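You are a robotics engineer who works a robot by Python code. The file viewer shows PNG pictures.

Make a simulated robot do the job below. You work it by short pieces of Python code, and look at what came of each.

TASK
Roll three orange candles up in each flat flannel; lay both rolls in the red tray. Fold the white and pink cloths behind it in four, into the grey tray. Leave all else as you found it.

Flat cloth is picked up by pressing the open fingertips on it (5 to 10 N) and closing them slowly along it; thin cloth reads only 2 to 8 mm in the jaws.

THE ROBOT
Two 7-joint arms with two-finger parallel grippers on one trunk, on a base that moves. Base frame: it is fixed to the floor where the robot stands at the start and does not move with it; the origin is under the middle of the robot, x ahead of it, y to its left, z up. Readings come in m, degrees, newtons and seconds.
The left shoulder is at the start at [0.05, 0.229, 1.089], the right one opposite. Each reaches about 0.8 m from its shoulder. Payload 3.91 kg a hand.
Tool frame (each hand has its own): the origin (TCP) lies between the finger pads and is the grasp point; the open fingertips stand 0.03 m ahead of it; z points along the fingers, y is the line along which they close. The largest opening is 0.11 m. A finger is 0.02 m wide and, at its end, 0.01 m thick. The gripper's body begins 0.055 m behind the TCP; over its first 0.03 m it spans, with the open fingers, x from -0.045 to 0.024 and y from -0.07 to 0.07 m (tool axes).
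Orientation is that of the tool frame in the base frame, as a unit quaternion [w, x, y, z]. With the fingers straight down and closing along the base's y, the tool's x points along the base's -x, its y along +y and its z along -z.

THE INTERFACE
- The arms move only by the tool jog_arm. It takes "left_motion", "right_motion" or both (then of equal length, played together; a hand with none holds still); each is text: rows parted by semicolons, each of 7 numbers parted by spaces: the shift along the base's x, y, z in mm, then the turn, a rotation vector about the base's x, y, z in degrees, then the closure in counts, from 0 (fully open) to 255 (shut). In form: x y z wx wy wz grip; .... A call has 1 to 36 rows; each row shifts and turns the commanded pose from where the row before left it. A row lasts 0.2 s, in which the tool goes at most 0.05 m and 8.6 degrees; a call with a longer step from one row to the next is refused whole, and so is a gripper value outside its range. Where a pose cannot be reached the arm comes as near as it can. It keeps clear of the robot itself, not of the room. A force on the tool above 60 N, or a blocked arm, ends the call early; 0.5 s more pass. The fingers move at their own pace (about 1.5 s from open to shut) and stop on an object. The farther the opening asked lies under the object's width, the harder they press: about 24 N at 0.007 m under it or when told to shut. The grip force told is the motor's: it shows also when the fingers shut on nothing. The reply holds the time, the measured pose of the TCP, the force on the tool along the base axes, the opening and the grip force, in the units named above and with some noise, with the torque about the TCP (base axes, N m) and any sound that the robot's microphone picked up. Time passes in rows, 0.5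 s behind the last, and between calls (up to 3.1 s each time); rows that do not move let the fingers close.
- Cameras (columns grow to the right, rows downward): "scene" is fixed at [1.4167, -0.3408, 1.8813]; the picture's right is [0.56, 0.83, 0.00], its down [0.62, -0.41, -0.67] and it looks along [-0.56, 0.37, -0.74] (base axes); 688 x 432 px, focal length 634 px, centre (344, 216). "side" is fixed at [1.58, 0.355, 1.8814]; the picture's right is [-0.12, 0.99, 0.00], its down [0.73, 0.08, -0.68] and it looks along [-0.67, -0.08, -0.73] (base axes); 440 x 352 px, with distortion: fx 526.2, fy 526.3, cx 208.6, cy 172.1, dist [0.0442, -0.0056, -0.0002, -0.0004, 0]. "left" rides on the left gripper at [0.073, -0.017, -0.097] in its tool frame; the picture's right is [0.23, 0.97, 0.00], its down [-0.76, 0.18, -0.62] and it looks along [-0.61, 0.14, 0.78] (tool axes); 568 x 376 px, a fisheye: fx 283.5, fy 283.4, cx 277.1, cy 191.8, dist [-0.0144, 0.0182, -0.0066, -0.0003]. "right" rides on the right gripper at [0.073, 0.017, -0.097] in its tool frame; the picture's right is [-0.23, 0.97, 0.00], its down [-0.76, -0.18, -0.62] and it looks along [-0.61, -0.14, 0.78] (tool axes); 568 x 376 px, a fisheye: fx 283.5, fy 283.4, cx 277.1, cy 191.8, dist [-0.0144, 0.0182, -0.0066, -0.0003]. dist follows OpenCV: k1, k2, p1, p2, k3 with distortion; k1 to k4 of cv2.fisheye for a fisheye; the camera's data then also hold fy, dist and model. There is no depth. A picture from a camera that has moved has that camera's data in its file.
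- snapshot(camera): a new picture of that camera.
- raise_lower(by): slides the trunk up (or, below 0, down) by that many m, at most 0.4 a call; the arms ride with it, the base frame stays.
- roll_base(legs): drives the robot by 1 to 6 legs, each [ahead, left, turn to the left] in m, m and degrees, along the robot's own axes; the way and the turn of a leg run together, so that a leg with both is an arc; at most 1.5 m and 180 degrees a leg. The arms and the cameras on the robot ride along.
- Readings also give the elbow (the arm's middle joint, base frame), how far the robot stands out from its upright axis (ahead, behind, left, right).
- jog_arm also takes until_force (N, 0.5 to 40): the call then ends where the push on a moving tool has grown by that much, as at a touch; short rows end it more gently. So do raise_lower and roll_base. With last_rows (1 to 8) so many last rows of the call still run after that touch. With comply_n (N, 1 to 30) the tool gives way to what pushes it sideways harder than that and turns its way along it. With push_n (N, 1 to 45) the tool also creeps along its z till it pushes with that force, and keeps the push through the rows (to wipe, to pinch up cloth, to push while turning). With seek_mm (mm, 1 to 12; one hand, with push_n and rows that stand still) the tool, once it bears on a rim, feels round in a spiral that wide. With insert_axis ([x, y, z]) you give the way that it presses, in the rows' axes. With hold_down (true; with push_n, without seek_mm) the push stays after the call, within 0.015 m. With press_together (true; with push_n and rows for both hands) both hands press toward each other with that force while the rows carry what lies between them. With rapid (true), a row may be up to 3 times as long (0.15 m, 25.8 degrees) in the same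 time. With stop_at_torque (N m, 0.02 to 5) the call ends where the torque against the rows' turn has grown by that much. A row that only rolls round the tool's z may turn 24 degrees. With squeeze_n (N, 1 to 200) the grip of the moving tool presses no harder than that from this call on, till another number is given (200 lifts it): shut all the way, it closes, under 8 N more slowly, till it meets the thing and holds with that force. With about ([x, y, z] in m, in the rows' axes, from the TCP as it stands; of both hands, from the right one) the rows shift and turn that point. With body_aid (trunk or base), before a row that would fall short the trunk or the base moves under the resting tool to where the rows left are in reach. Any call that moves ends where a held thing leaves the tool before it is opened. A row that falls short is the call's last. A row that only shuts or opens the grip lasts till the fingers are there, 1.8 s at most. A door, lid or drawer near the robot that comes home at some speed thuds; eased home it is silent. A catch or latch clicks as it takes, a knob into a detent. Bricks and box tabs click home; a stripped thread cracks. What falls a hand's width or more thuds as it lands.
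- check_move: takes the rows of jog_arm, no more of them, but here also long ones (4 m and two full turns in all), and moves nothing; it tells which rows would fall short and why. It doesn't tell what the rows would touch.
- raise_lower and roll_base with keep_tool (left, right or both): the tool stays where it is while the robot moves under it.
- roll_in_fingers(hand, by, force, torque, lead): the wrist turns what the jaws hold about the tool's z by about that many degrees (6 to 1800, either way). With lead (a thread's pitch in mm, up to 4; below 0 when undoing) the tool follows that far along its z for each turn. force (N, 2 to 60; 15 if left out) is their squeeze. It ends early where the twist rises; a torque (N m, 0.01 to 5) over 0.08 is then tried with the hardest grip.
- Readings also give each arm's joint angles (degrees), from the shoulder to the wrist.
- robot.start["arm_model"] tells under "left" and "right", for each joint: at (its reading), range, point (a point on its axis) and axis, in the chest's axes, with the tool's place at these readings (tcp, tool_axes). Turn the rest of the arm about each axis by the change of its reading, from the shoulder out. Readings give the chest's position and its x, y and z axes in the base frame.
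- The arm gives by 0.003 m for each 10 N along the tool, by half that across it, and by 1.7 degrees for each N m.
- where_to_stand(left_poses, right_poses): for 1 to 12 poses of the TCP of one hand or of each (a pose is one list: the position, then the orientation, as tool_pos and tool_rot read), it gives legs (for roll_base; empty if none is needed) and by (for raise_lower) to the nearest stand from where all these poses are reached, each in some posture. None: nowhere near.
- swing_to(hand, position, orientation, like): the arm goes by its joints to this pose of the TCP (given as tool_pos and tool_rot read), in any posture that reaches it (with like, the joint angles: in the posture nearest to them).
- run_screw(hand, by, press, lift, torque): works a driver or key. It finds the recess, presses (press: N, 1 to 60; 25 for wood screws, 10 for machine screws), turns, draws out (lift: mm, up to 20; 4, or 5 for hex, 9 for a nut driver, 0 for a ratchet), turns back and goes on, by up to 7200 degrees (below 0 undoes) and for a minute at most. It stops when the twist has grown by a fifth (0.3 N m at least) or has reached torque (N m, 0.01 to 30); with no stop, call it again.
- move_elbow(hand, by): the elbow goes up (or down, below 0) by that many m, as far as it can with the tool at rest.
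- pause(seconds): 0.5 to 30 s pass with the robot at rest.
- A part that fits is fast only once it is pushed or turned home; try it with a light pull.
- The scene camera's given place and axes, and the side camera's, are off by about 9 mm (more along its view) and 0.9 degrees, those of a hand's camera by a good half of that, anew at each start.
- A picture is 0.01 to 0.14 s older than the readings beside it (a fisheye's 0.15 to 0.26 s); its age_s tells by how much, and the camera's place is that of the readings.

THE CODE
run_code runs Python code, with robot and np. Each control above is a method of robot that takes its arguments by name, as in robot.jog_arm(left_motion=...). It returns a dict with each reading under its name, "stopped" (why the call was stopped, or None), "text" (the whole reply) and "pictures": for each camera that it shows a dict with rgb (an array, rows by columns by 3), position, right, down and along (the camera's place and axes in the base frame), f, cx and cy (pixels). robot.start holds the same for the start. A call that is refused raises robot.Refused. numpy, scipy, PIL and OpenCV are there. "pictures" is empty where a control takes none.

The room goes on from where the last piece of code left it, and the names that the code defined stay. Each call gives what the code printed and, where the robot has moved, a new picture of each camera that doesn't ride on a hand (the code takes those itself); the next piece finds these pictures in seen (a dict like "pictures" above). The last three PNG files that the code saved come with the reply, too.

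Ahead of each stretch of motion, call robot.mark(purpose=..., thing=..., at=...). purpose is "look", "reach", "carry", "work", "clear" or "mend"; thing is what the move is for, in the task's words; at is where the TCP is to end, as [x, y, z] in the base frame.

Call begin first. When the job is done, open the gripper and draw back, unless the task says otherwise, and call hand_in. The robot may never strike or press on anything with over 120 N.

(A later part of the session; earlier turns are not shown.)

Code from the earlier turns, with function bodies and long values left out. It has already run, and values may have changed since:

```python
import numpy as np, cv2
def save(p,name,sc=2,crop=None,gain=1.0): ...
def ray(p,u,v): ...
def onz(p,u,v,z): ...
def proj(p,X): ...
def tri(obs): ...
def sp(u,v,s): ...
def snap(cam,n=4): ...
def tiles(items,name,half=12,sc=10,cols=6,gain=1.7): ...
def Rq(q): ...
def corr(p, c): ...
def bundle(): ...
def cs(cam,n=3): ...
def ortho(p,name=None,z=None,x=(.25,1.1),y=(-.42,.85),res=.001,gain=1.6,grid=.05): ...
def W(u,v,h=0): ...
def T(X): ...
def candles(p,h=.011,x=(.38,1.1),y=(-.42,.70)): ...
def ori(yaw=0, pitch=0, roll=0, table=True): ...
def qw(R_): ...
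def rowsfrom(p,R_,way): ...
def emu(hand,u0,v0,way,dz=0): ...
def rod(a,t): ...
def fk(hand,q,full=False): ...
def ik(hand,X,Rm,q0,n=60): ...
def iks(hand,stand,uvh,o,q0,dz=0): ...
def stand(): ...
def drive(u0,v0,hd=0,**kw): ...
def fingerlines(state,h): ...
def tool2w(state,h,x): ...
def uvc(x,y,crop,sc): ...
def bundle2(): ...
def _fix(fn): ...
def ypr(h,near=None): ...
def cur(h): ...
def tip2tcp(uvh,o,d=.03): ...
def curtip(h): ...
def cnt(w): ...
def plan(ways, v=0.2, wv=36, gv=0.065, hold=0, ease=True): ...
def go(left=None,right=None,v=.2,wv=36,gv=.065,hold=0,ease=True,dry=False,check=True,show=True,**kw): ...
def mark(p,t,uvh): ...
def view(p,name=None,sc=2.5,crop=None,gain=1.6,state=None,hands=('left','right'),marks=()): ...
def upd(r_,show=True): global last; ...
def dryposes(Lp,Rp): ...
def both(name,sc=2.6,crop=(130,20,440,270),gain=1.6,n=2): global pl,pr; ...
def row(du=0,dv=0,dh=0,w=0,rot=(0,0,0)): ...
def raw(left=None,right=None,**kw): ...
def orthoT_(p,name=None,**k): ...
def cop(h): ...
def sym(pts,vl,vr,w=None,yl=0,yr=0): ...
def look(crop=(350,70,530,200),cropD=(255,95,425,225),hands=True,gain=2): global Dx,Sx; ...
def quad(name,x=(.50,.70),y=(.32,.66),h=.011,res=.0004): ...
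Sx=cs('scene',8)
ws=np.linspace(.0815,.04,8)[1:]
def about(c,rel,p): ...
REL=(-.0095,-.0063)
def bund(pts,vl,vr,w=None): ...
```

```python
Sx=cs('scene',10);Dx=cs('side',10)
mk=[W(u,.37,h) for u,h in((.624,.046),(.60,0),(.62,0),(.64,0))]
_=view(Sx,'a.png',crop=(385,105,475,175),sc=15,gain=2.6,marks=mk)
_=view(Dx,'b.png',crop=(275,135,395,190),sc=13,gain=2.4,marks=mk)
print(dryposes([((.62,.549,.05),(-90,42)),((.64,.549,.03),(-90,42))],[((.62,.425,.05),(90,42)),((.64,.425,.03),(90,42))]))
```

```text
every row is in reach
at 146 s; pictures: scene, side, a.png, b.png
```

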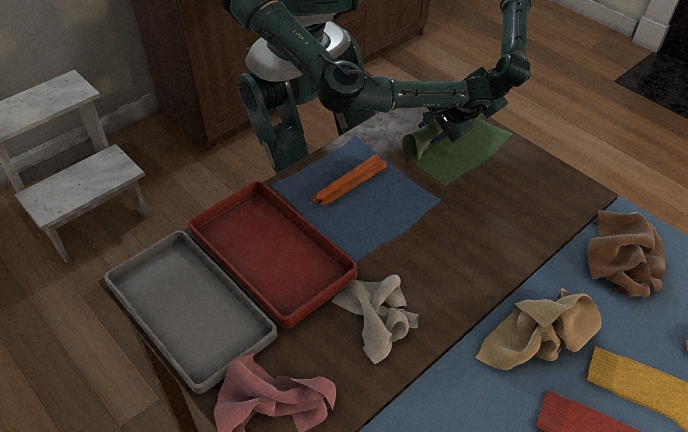

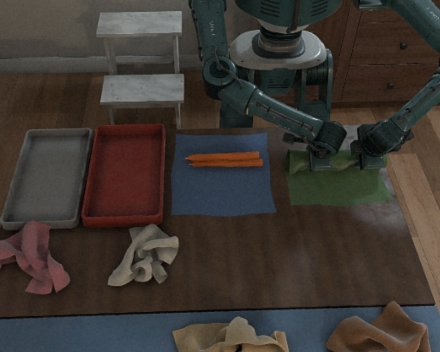

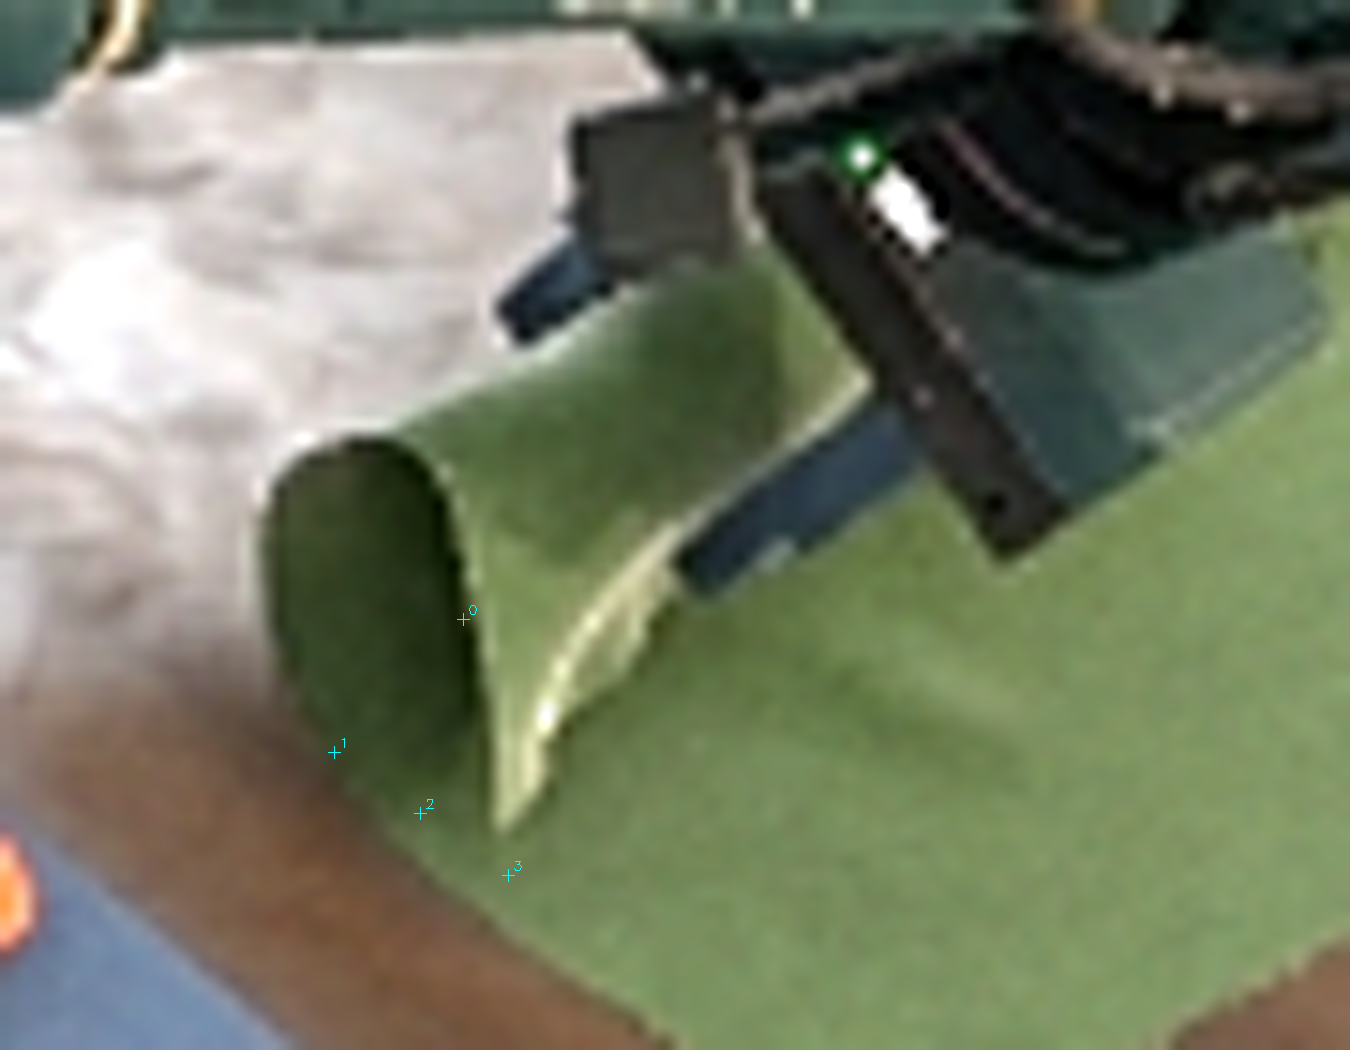

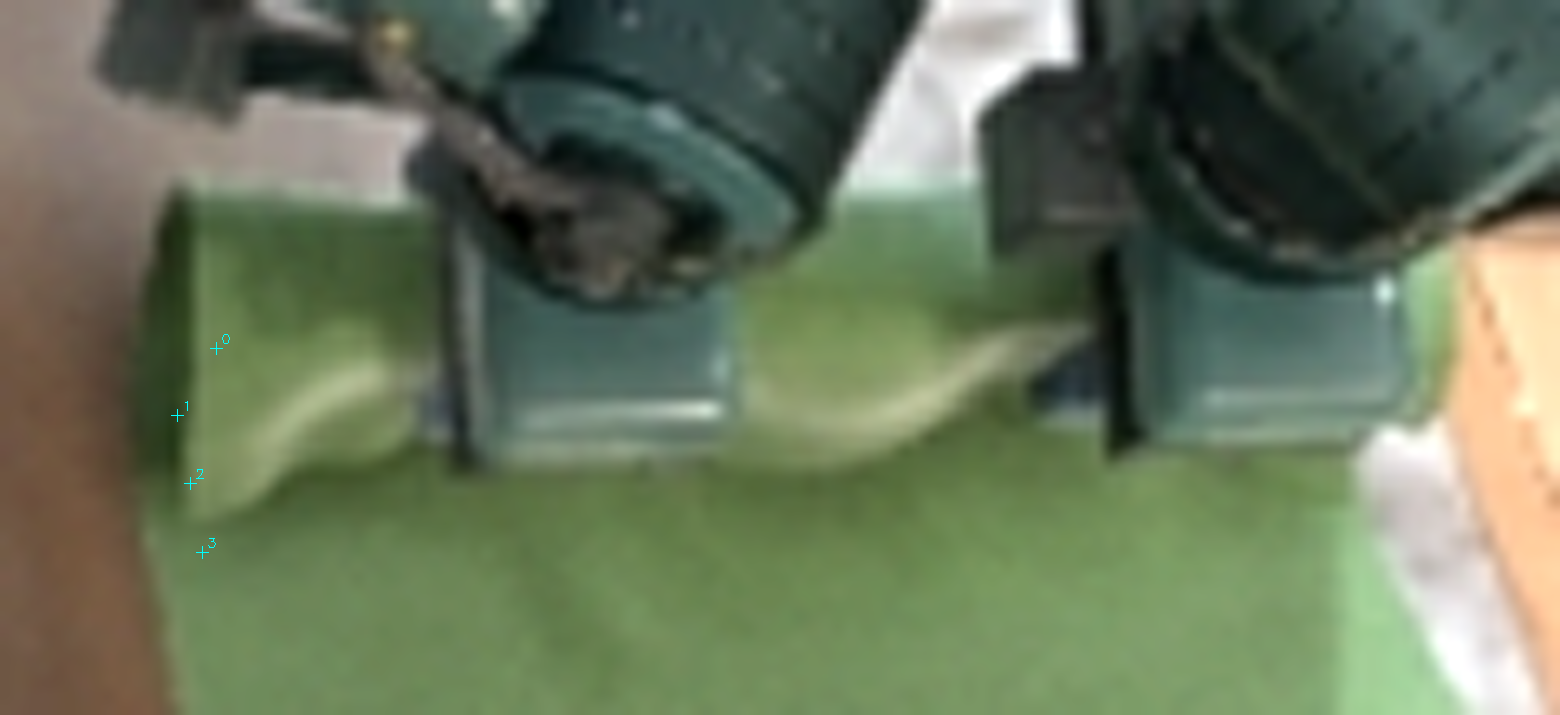

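```python
mark('work','green flannel',(.645,.487,.015))
go(**bund([(.626,.045,42),(.636,.035,42),(.652,.024,36),(.654,.018,16)],.549,.425),v=.035,wv=22)
look(crop=(370,90,520,200),cropD=(270,115,410,225))
_=view(Sx,'c.png',crop=(385,105,495,180),sc=12,gain=2.6)
```

```text
t=149.2 stopped=
  l tip=[0.6434 0.5484 0.0195] o=[-90.  16.  -0.] F=[-1.2  1.2 -0.8] w=0.0391 gf=9.1
  r tip=[0.6427 0.4254 0.0222] o=[90. 16.  0.] F=[ 0.1 -0.5 -1.1] w=0.0391 gf=8.9
   stops so far : 1
at 149 s; pictures: scene, side, a.png, b.png, c.png
```

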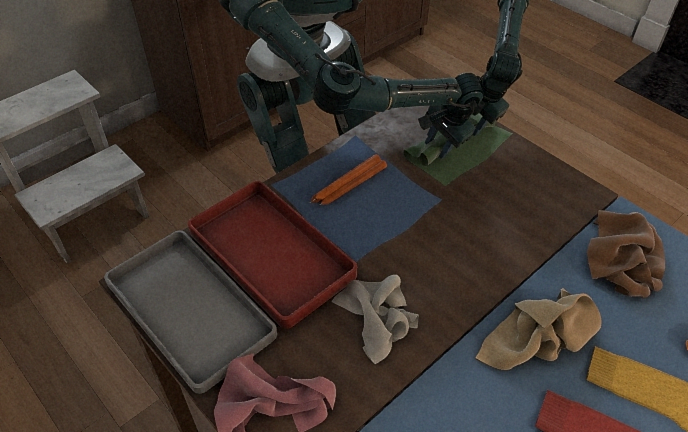

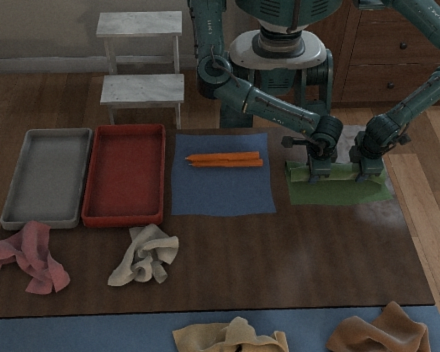

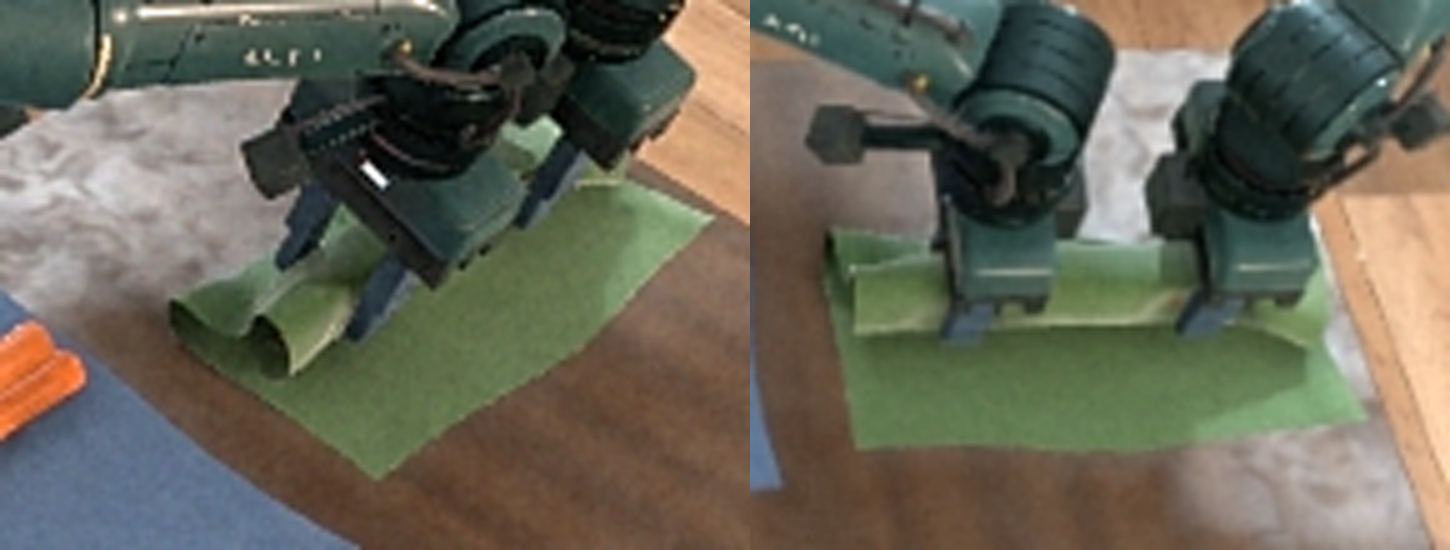

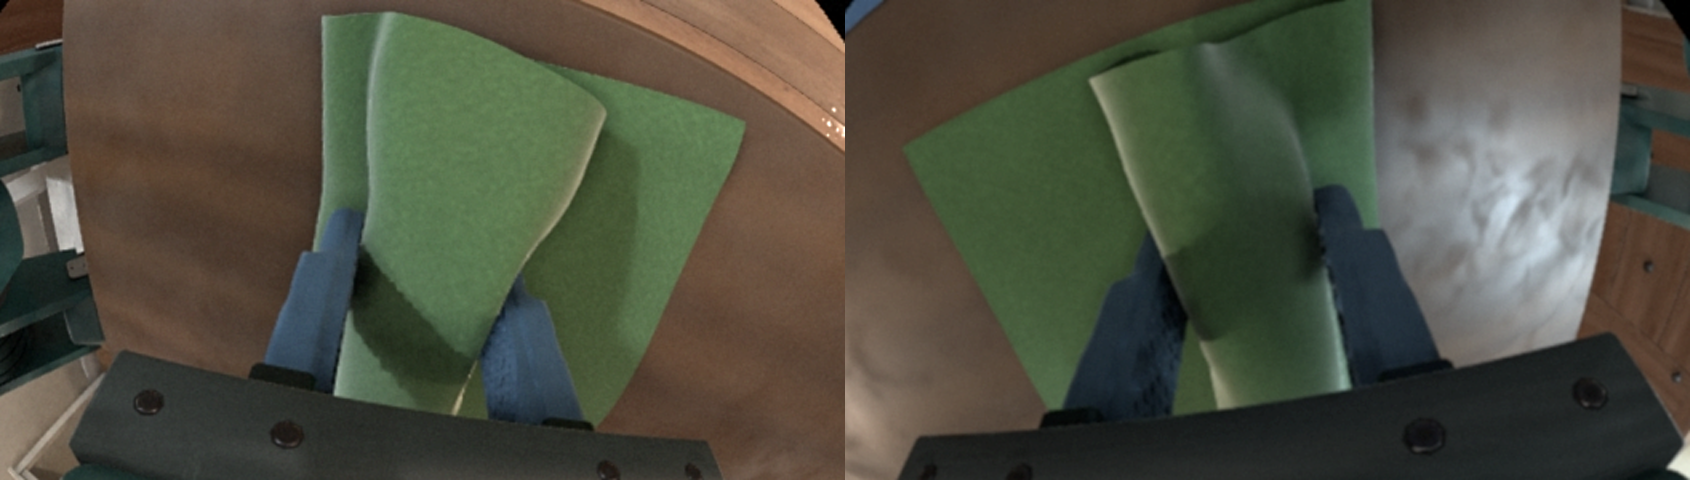

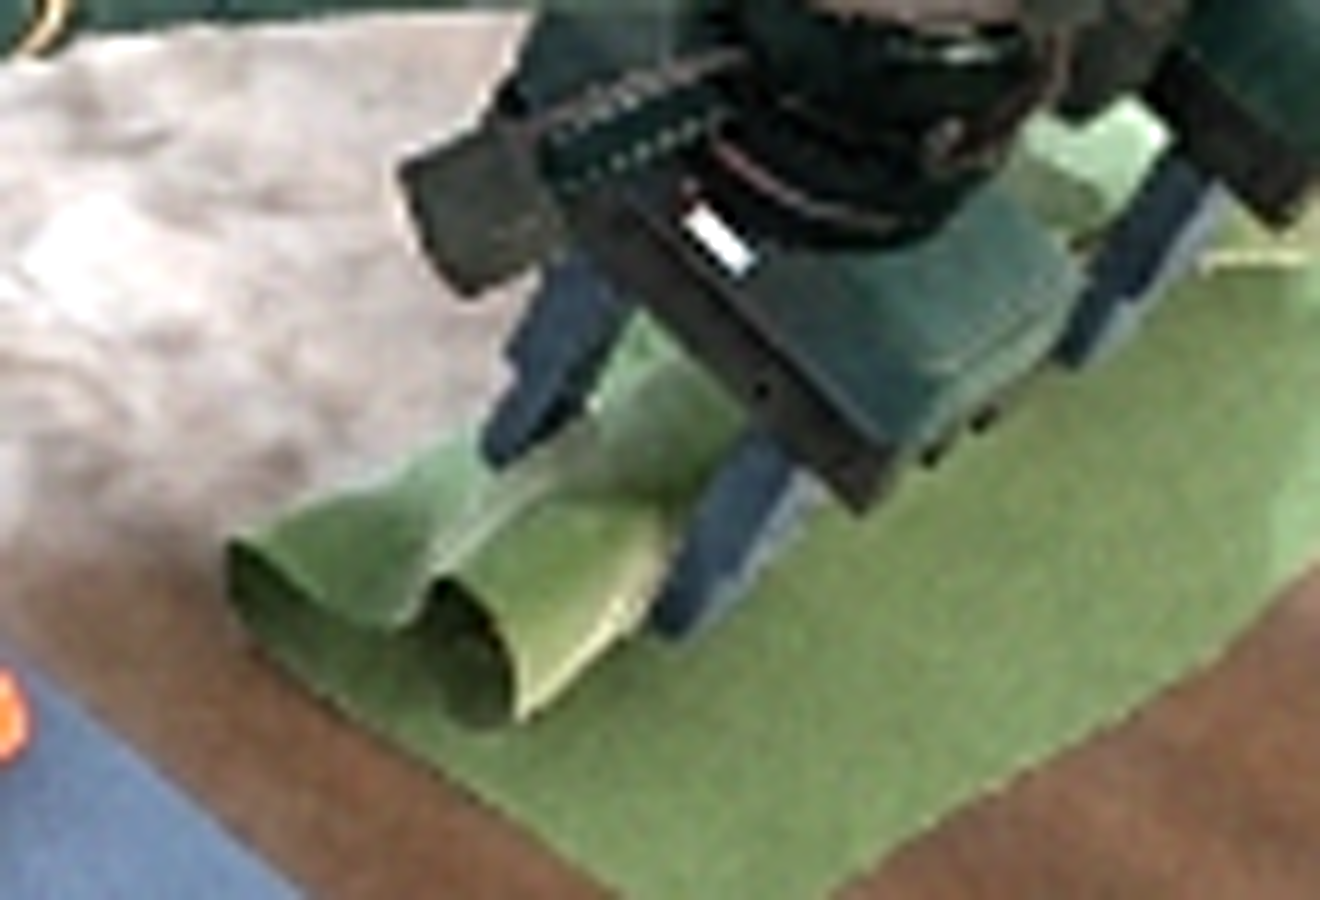

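```python
mark('work','green flannel',(.615,.487,.01))
go(**bund([(.628,.017,14)],.549,.425),v=.03,wv=22)
look(crop=(370,90,520,200),cropD=(270,115,410,225))
_=view(Sx,'c.png',crop=(385,105,495,180),sc=12,gain=2.6)
```

```text
t=150.9 stopped=
  l tip=[0.6173 0.5489 0.0178] o=[-90.  14.   0.] F=[ 1.  -1.6 -1.1] w=0.0391 gf=9.2
  r tip=[0.6178 0.4247 0.0205] o=[90. 14. -0.] F=[-1.7  2.2 -0.7] w=0.0391 gf=9.0
   stops so far : 1
at 151 s; pictures: scene, side, a.png, b.png, c.png
```

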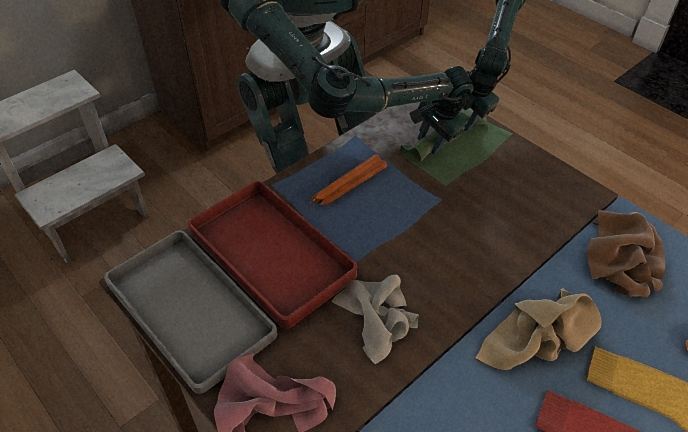

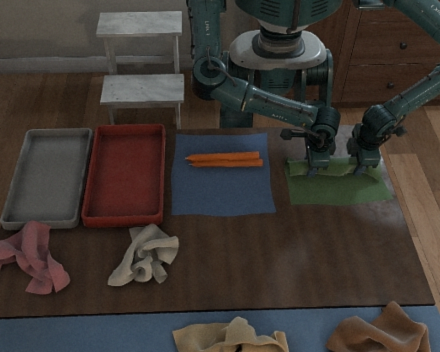

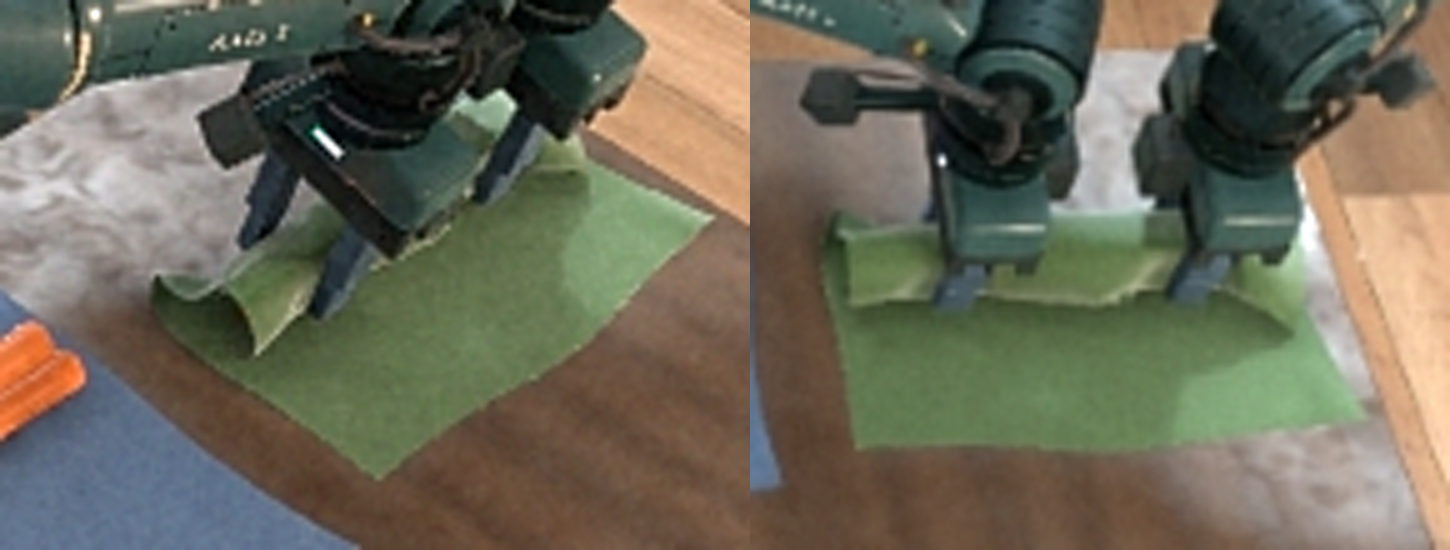

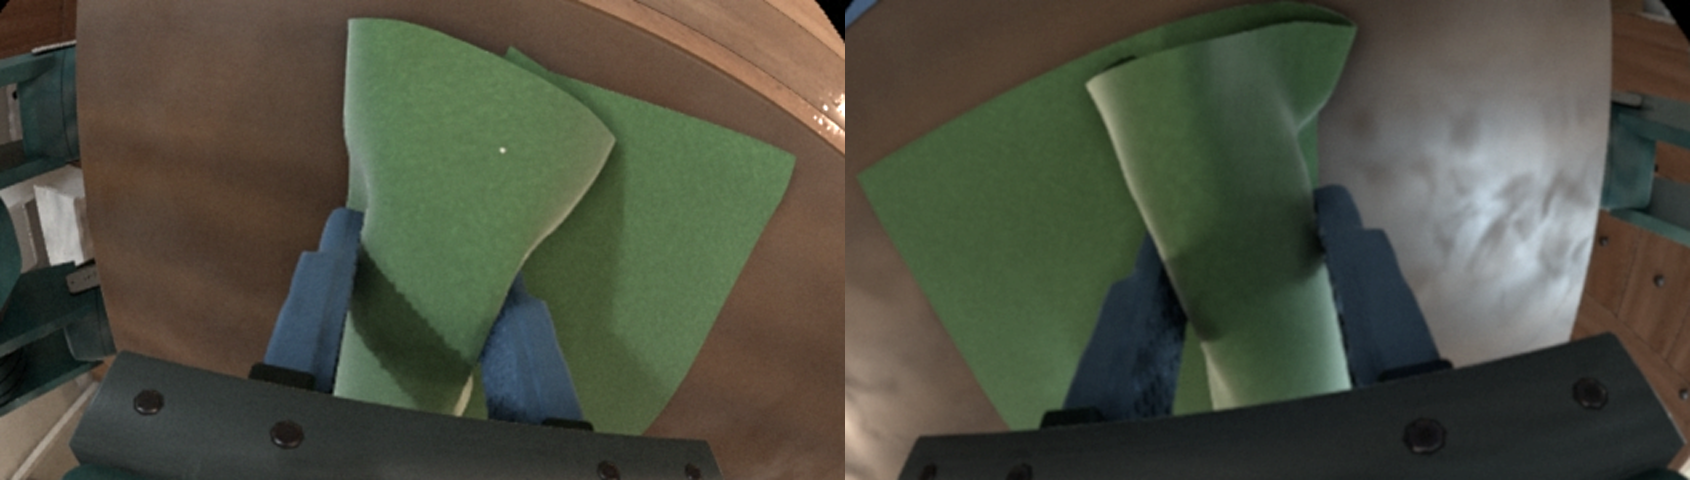

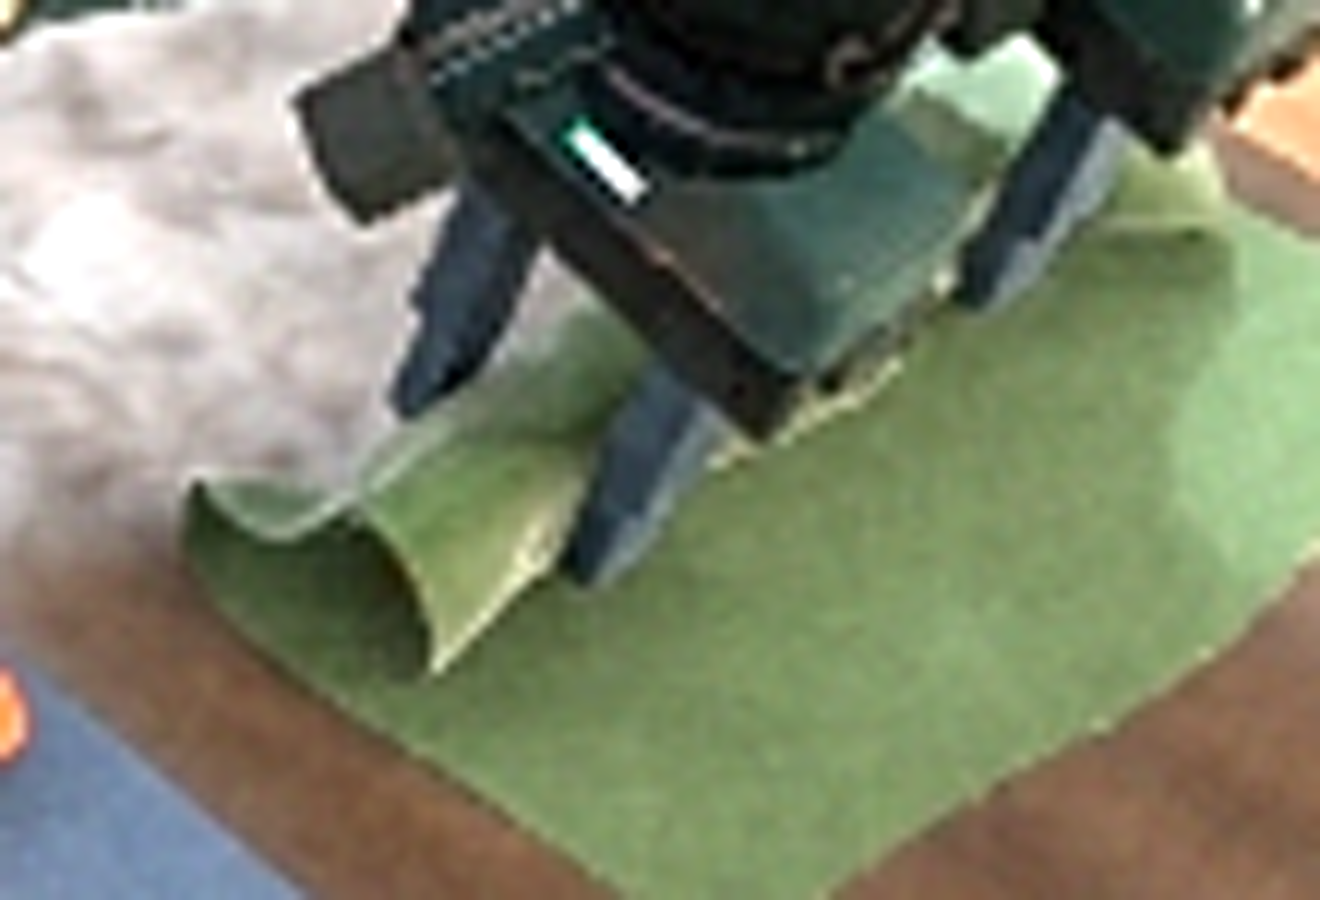

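```python
go(**bund([(.617,.0155,7),(.612,.0125,0)],.549,.425),v=.03,wv=20,hold=2)
look(crop=(370,90,520,200),cropD=(270,115,410,225))
_=view(Sx,'c.png',crop=(385,105,495,180),sc=12,gain=2.6)
```

```text
t=152.5 stopped=
  l tip=[0.6024 0.549  0.0122] o=[-90.  -0.  -0.] F=[ 1.1 -0.6  2. ] w=0.0391 gf=8.5
  r tip=[0.6023 0.4253 0.0141] o=[90. -0.  0.] F=[-1.5  1.  -0.8] w=0.0391 gf=8.6
   left_mean force : [1.61, -0.72, 0.95]
   right_mean force : [-1.79, 1.14, -0.6]
   stops so far : 1
at 152 s; pictures: scene, side, a.png, b.png, c.png
```

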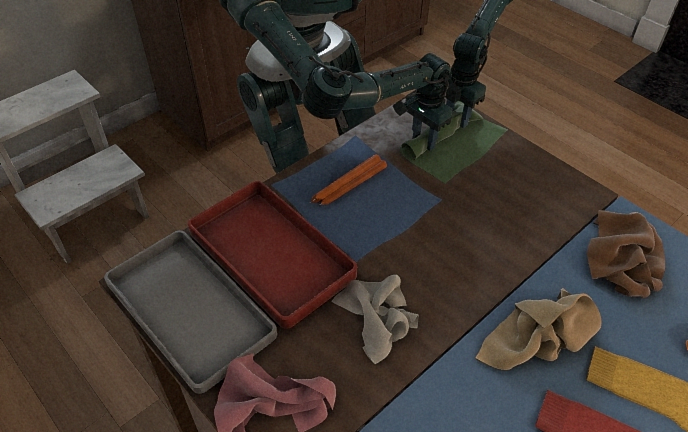

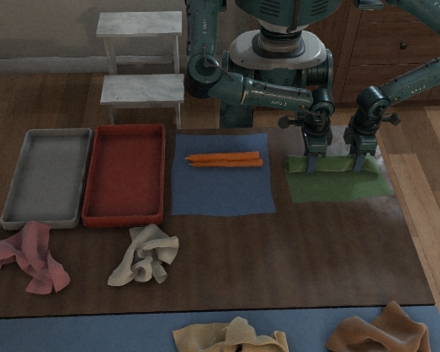

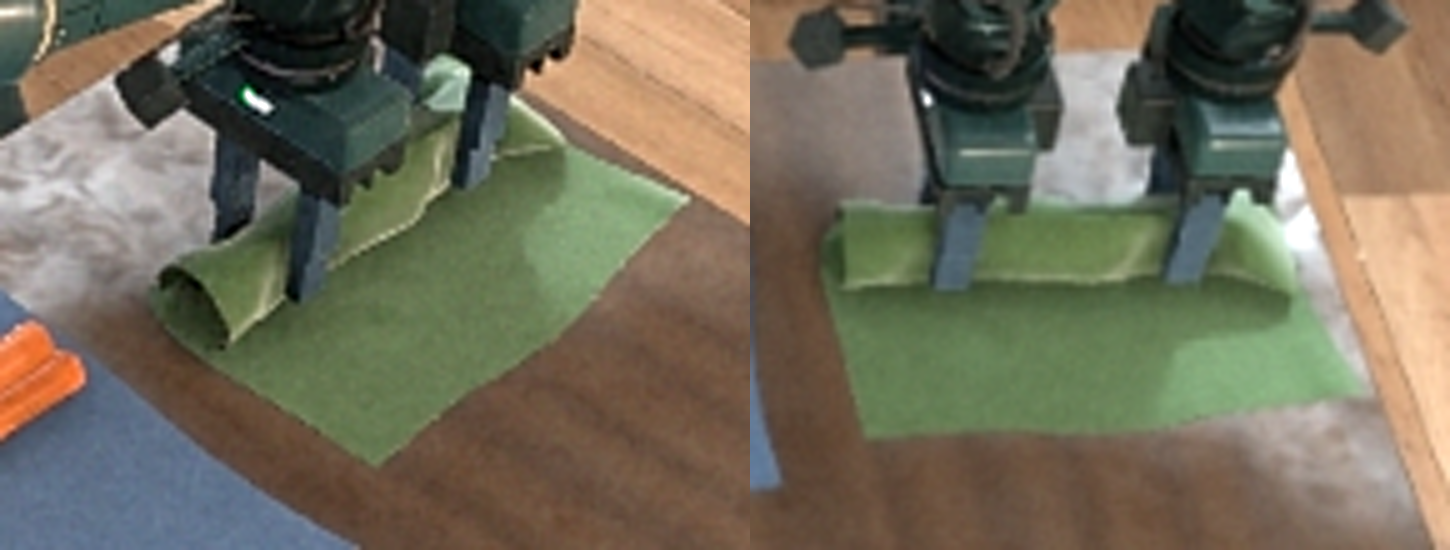

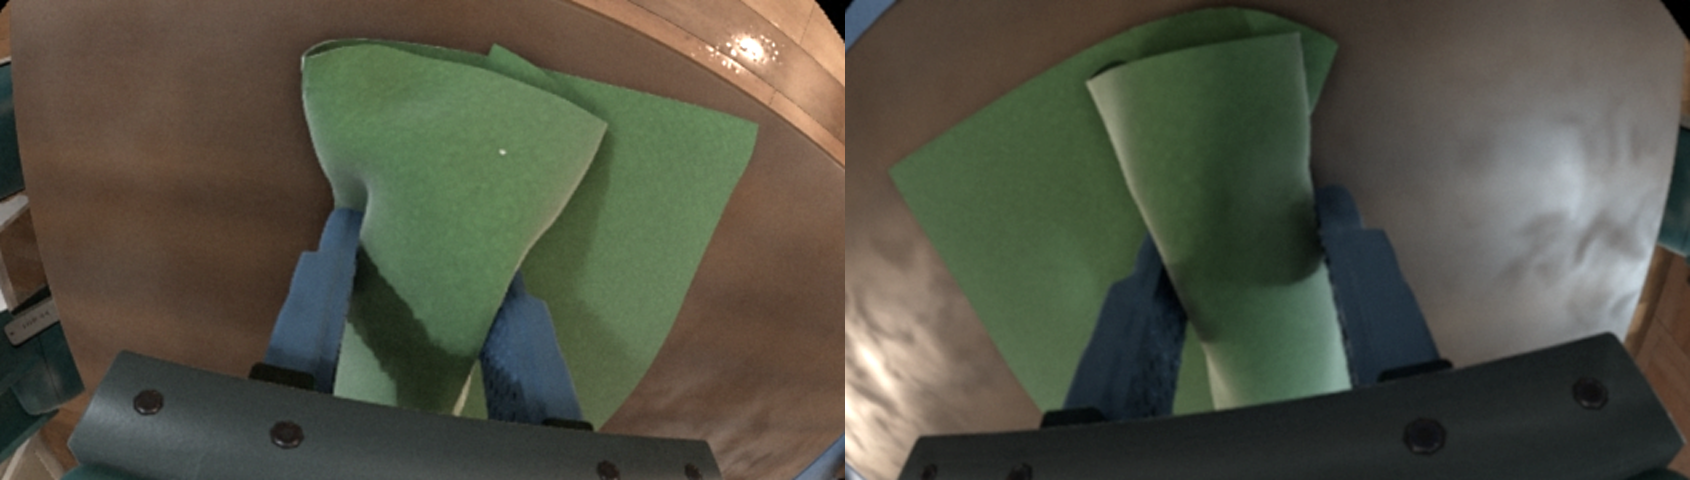

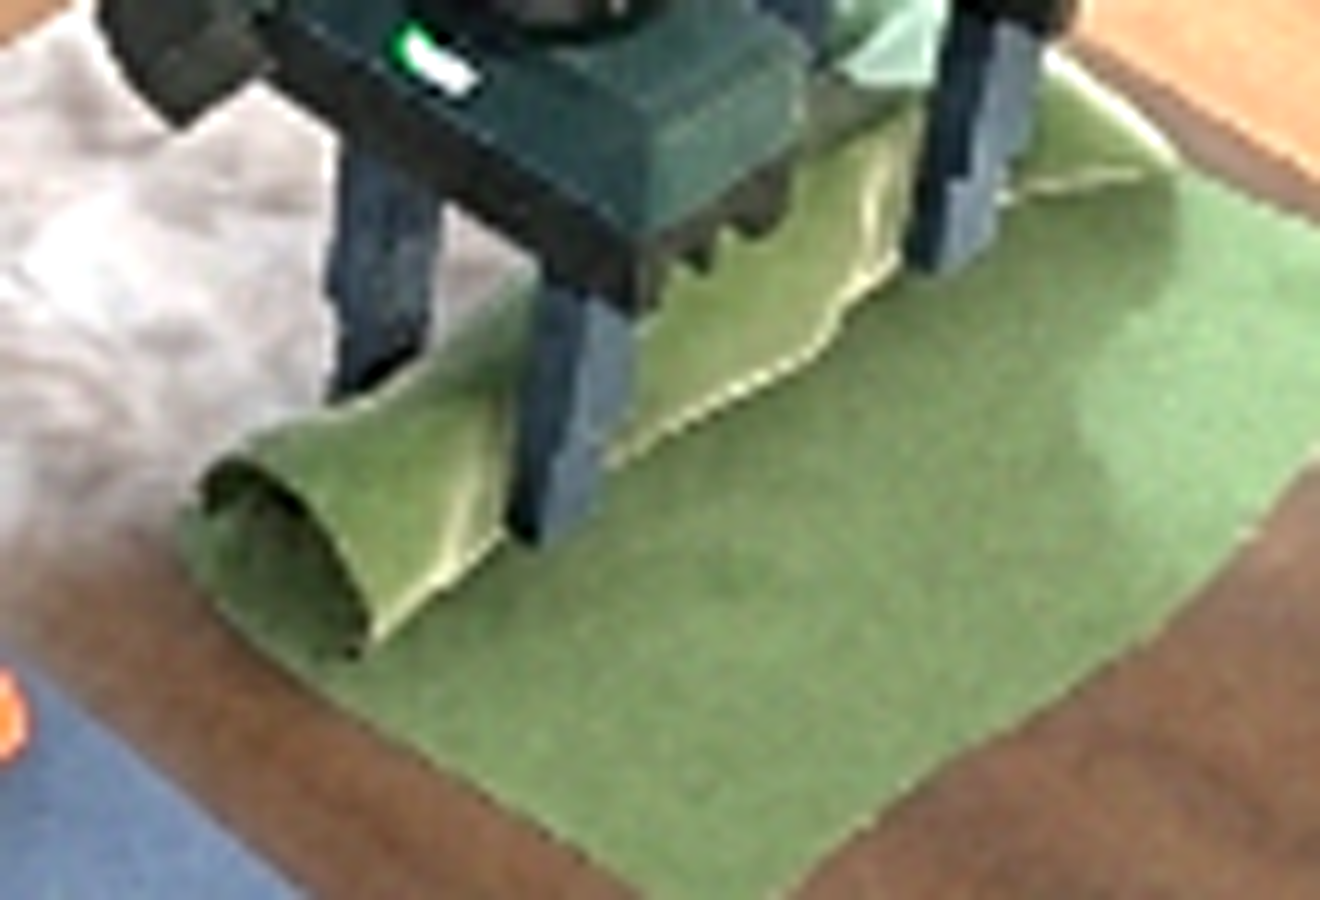

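```python
mark('work','green flannel',(.598,.487,.048))
go(left=[(None,None,.054),((.602,.549,.05),None,None),((.597,.549,.056),None,.012)],right=[(None,None,.054),((.602,.425,.052),None,None),((.597,.425,.058),None,.012)],v=.06,gv=.07,squeeze_n=200)
look(crop=(370,90,520,200),cropD=(270,115,410,225))
pl=cs('left',4);pr=cs('right',4);quad('c.png',x=(.54,.76),h=.015)
```

```text
t=154.6 stopped=
  l tip=[0.597  0.5493 0.0552] o=[-90.  -0.  -0.] F=[-0.1  0.4  0. ] w=0.0125 gf=0.0
  r tip=[0.5971 0.4248 0.0578] o=[90. -0.  0.] F=[-0.2  0.1 -0.5] w=0.0118 gf=0.0
   stops so far : 1
at 155 s; pictures: scene, side, a.png, b.png, c.png
```

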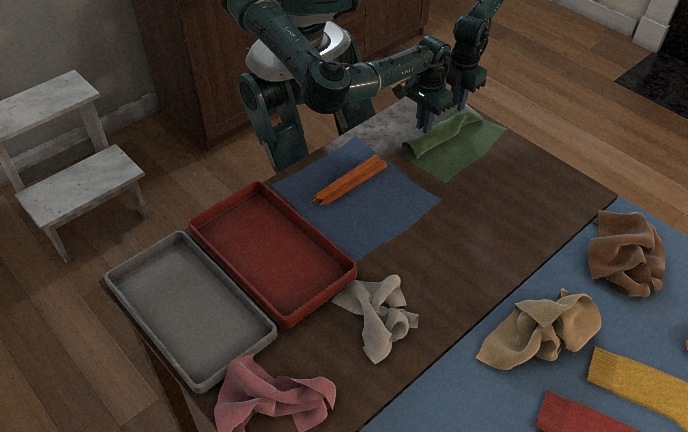

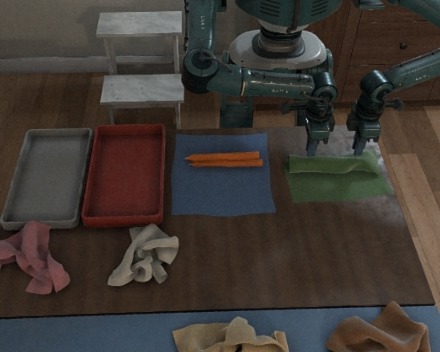

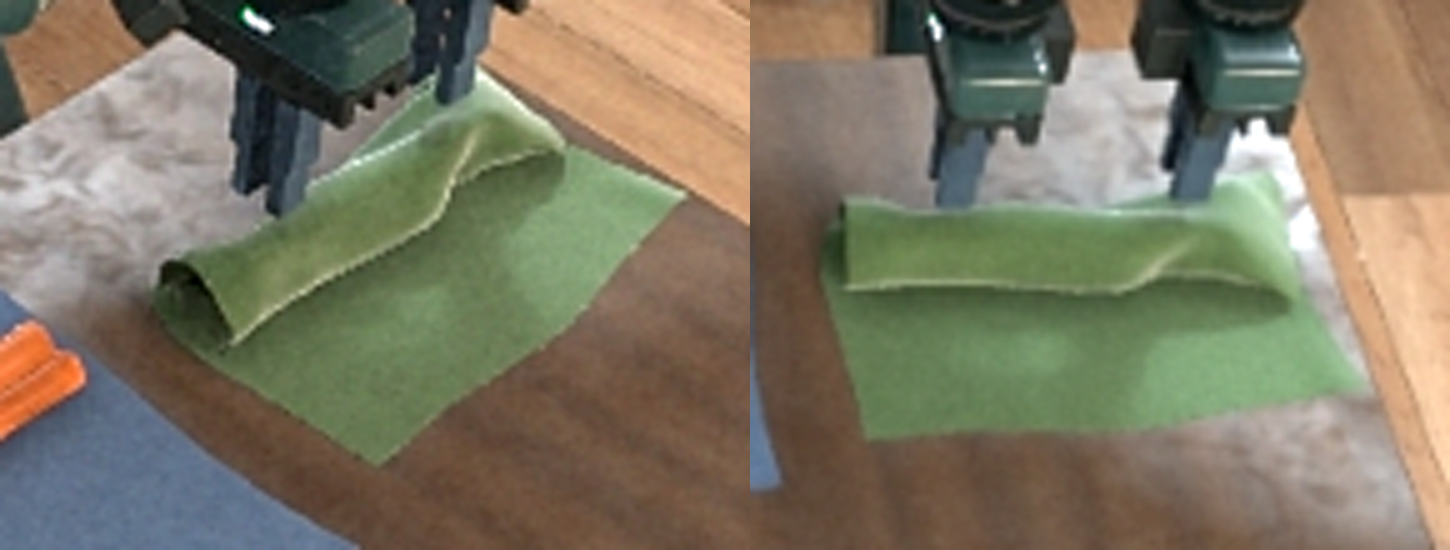

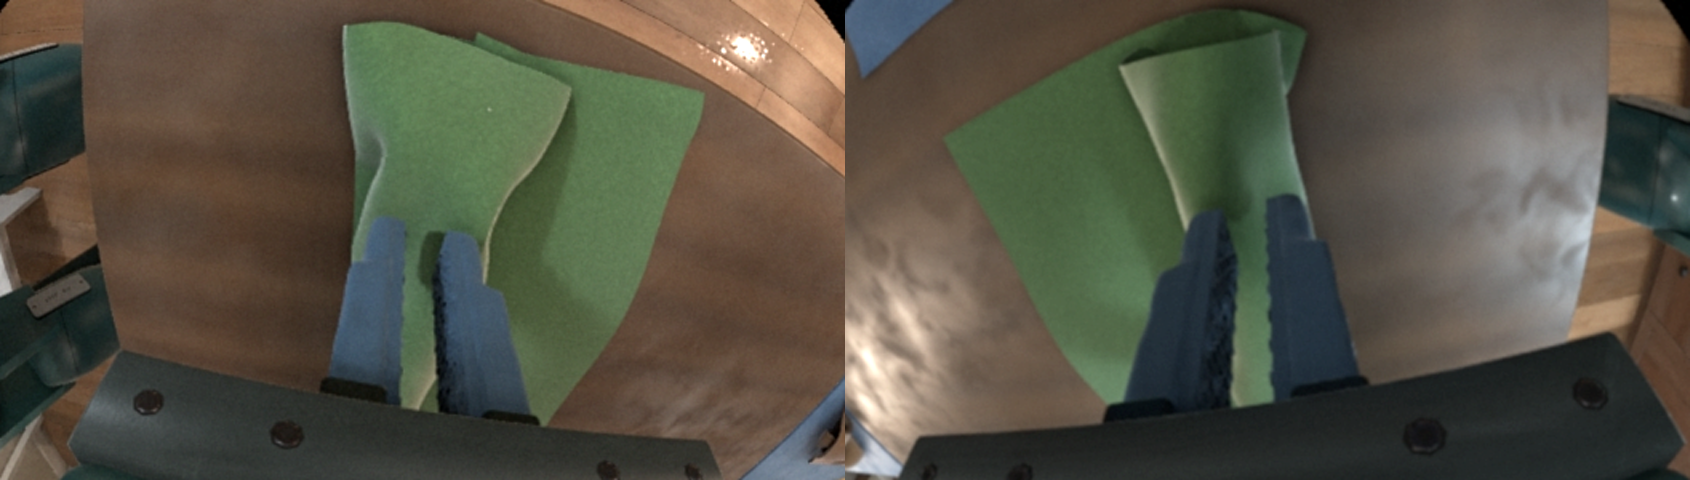

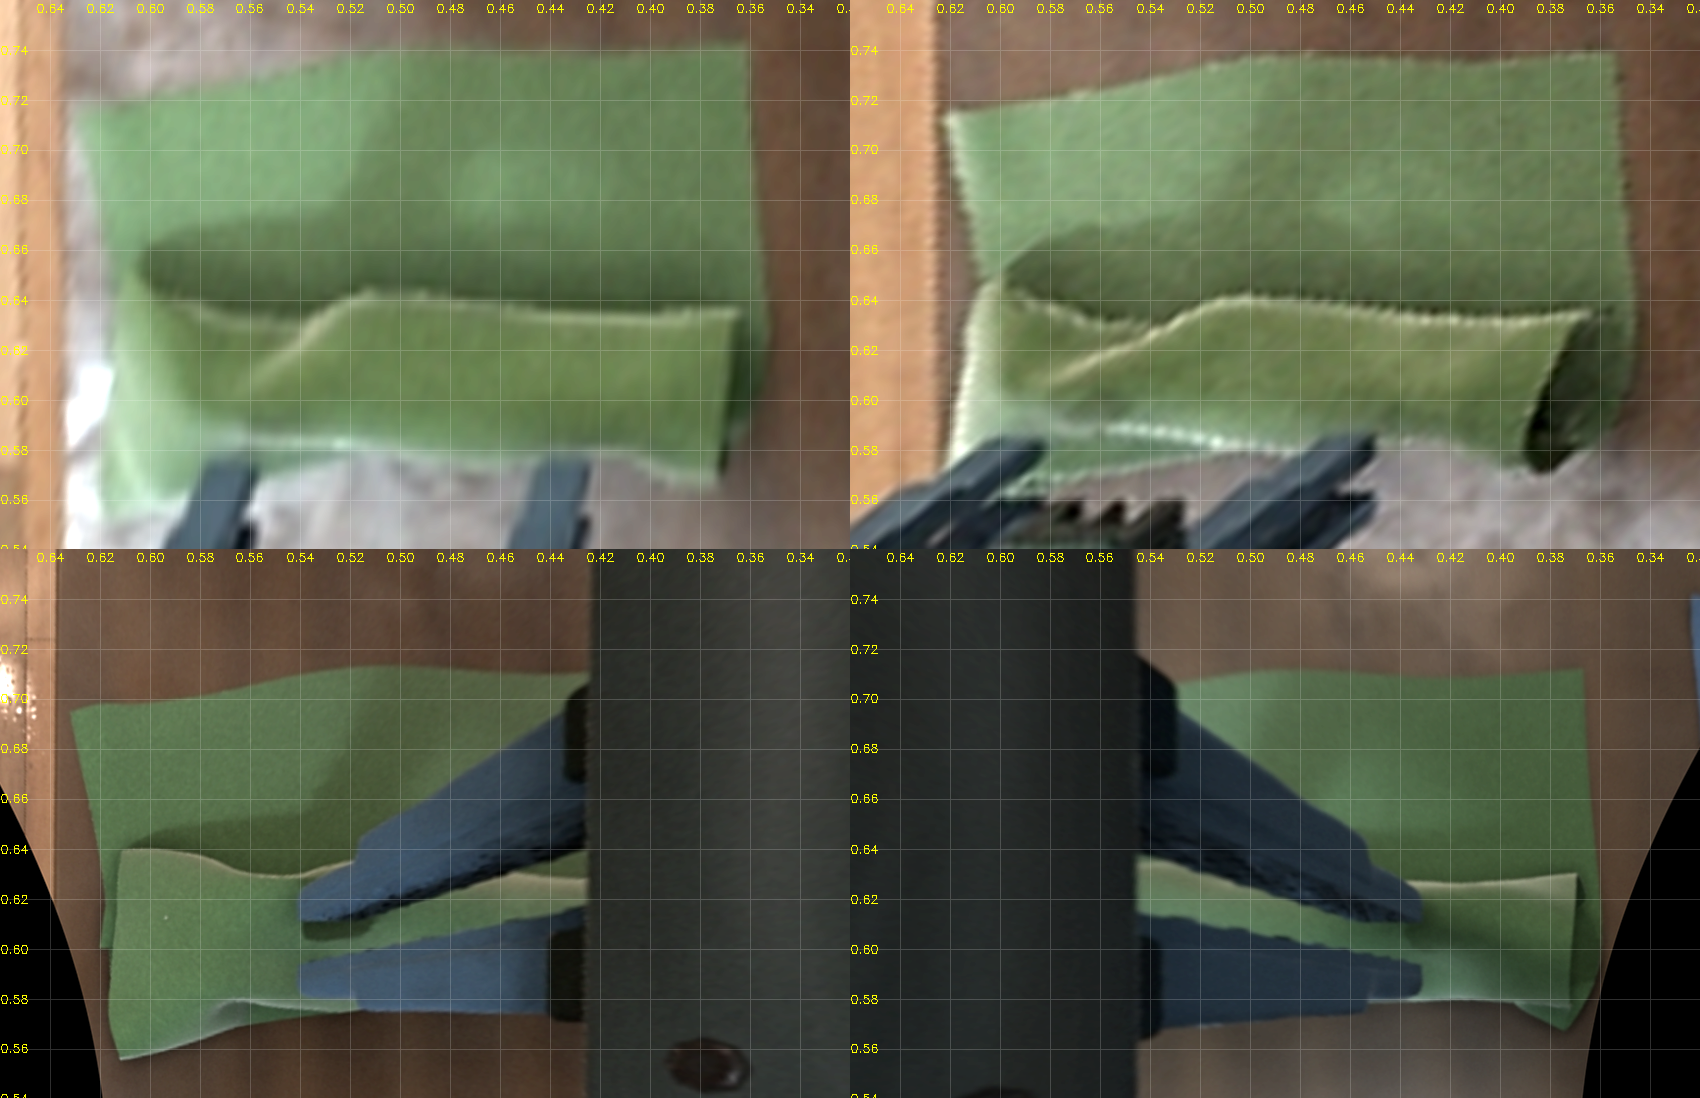

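```python
mark('work','green flannel',(.65,.487,.025))
rr=[row(0,0,-.005,.008),row(0,0,-.004,.008)]+[row(w=.008)]*2
raw(left=rr,right=rr,push_n=2.5)
rr=[row(.003,0,0,.008)]+[row(.006,0,-.0015,.008)]*6+[row(.003,0,0,.008)]
raw(left=rr,right=rr,push_n=2.5)
look(crop=(370,90,520,200),cropD=(270,115,410,225))
```

```text
t=155.7 stopped=
  l tip=[0.5968 0.5495 0.0429] o=[-90.   0.   0.] F=[0.1 0.  0. ] w=0.0088 gf=0.1
  r tip=[0.5973 0.425  0.0469] o=[90. -0.  0.] F=[-0.7 -0.2  2.6] w=0.0078 gf=0.2
   left_mean force : [-0.02, 0.17, -0.1]
   right_mean force : [-0.55, -0.14, 2.0]
   stops so far : 1
t=157.8 stopped=
  l tip=[0.6388 0.5497 0.0269] o=[-90.   0.   0.] F=[-0.1  0.2  0.1] w=0.0084 gf=0.1
  r tip=[0.6388 0.425  0.0331] o=[90. -0.  0.] F=[-0.5  0.3 -0.2] w=0.0078 gf=0.1
   stops so far : 1
at 158 s; pictures: scene, side, a.png, b.png
```

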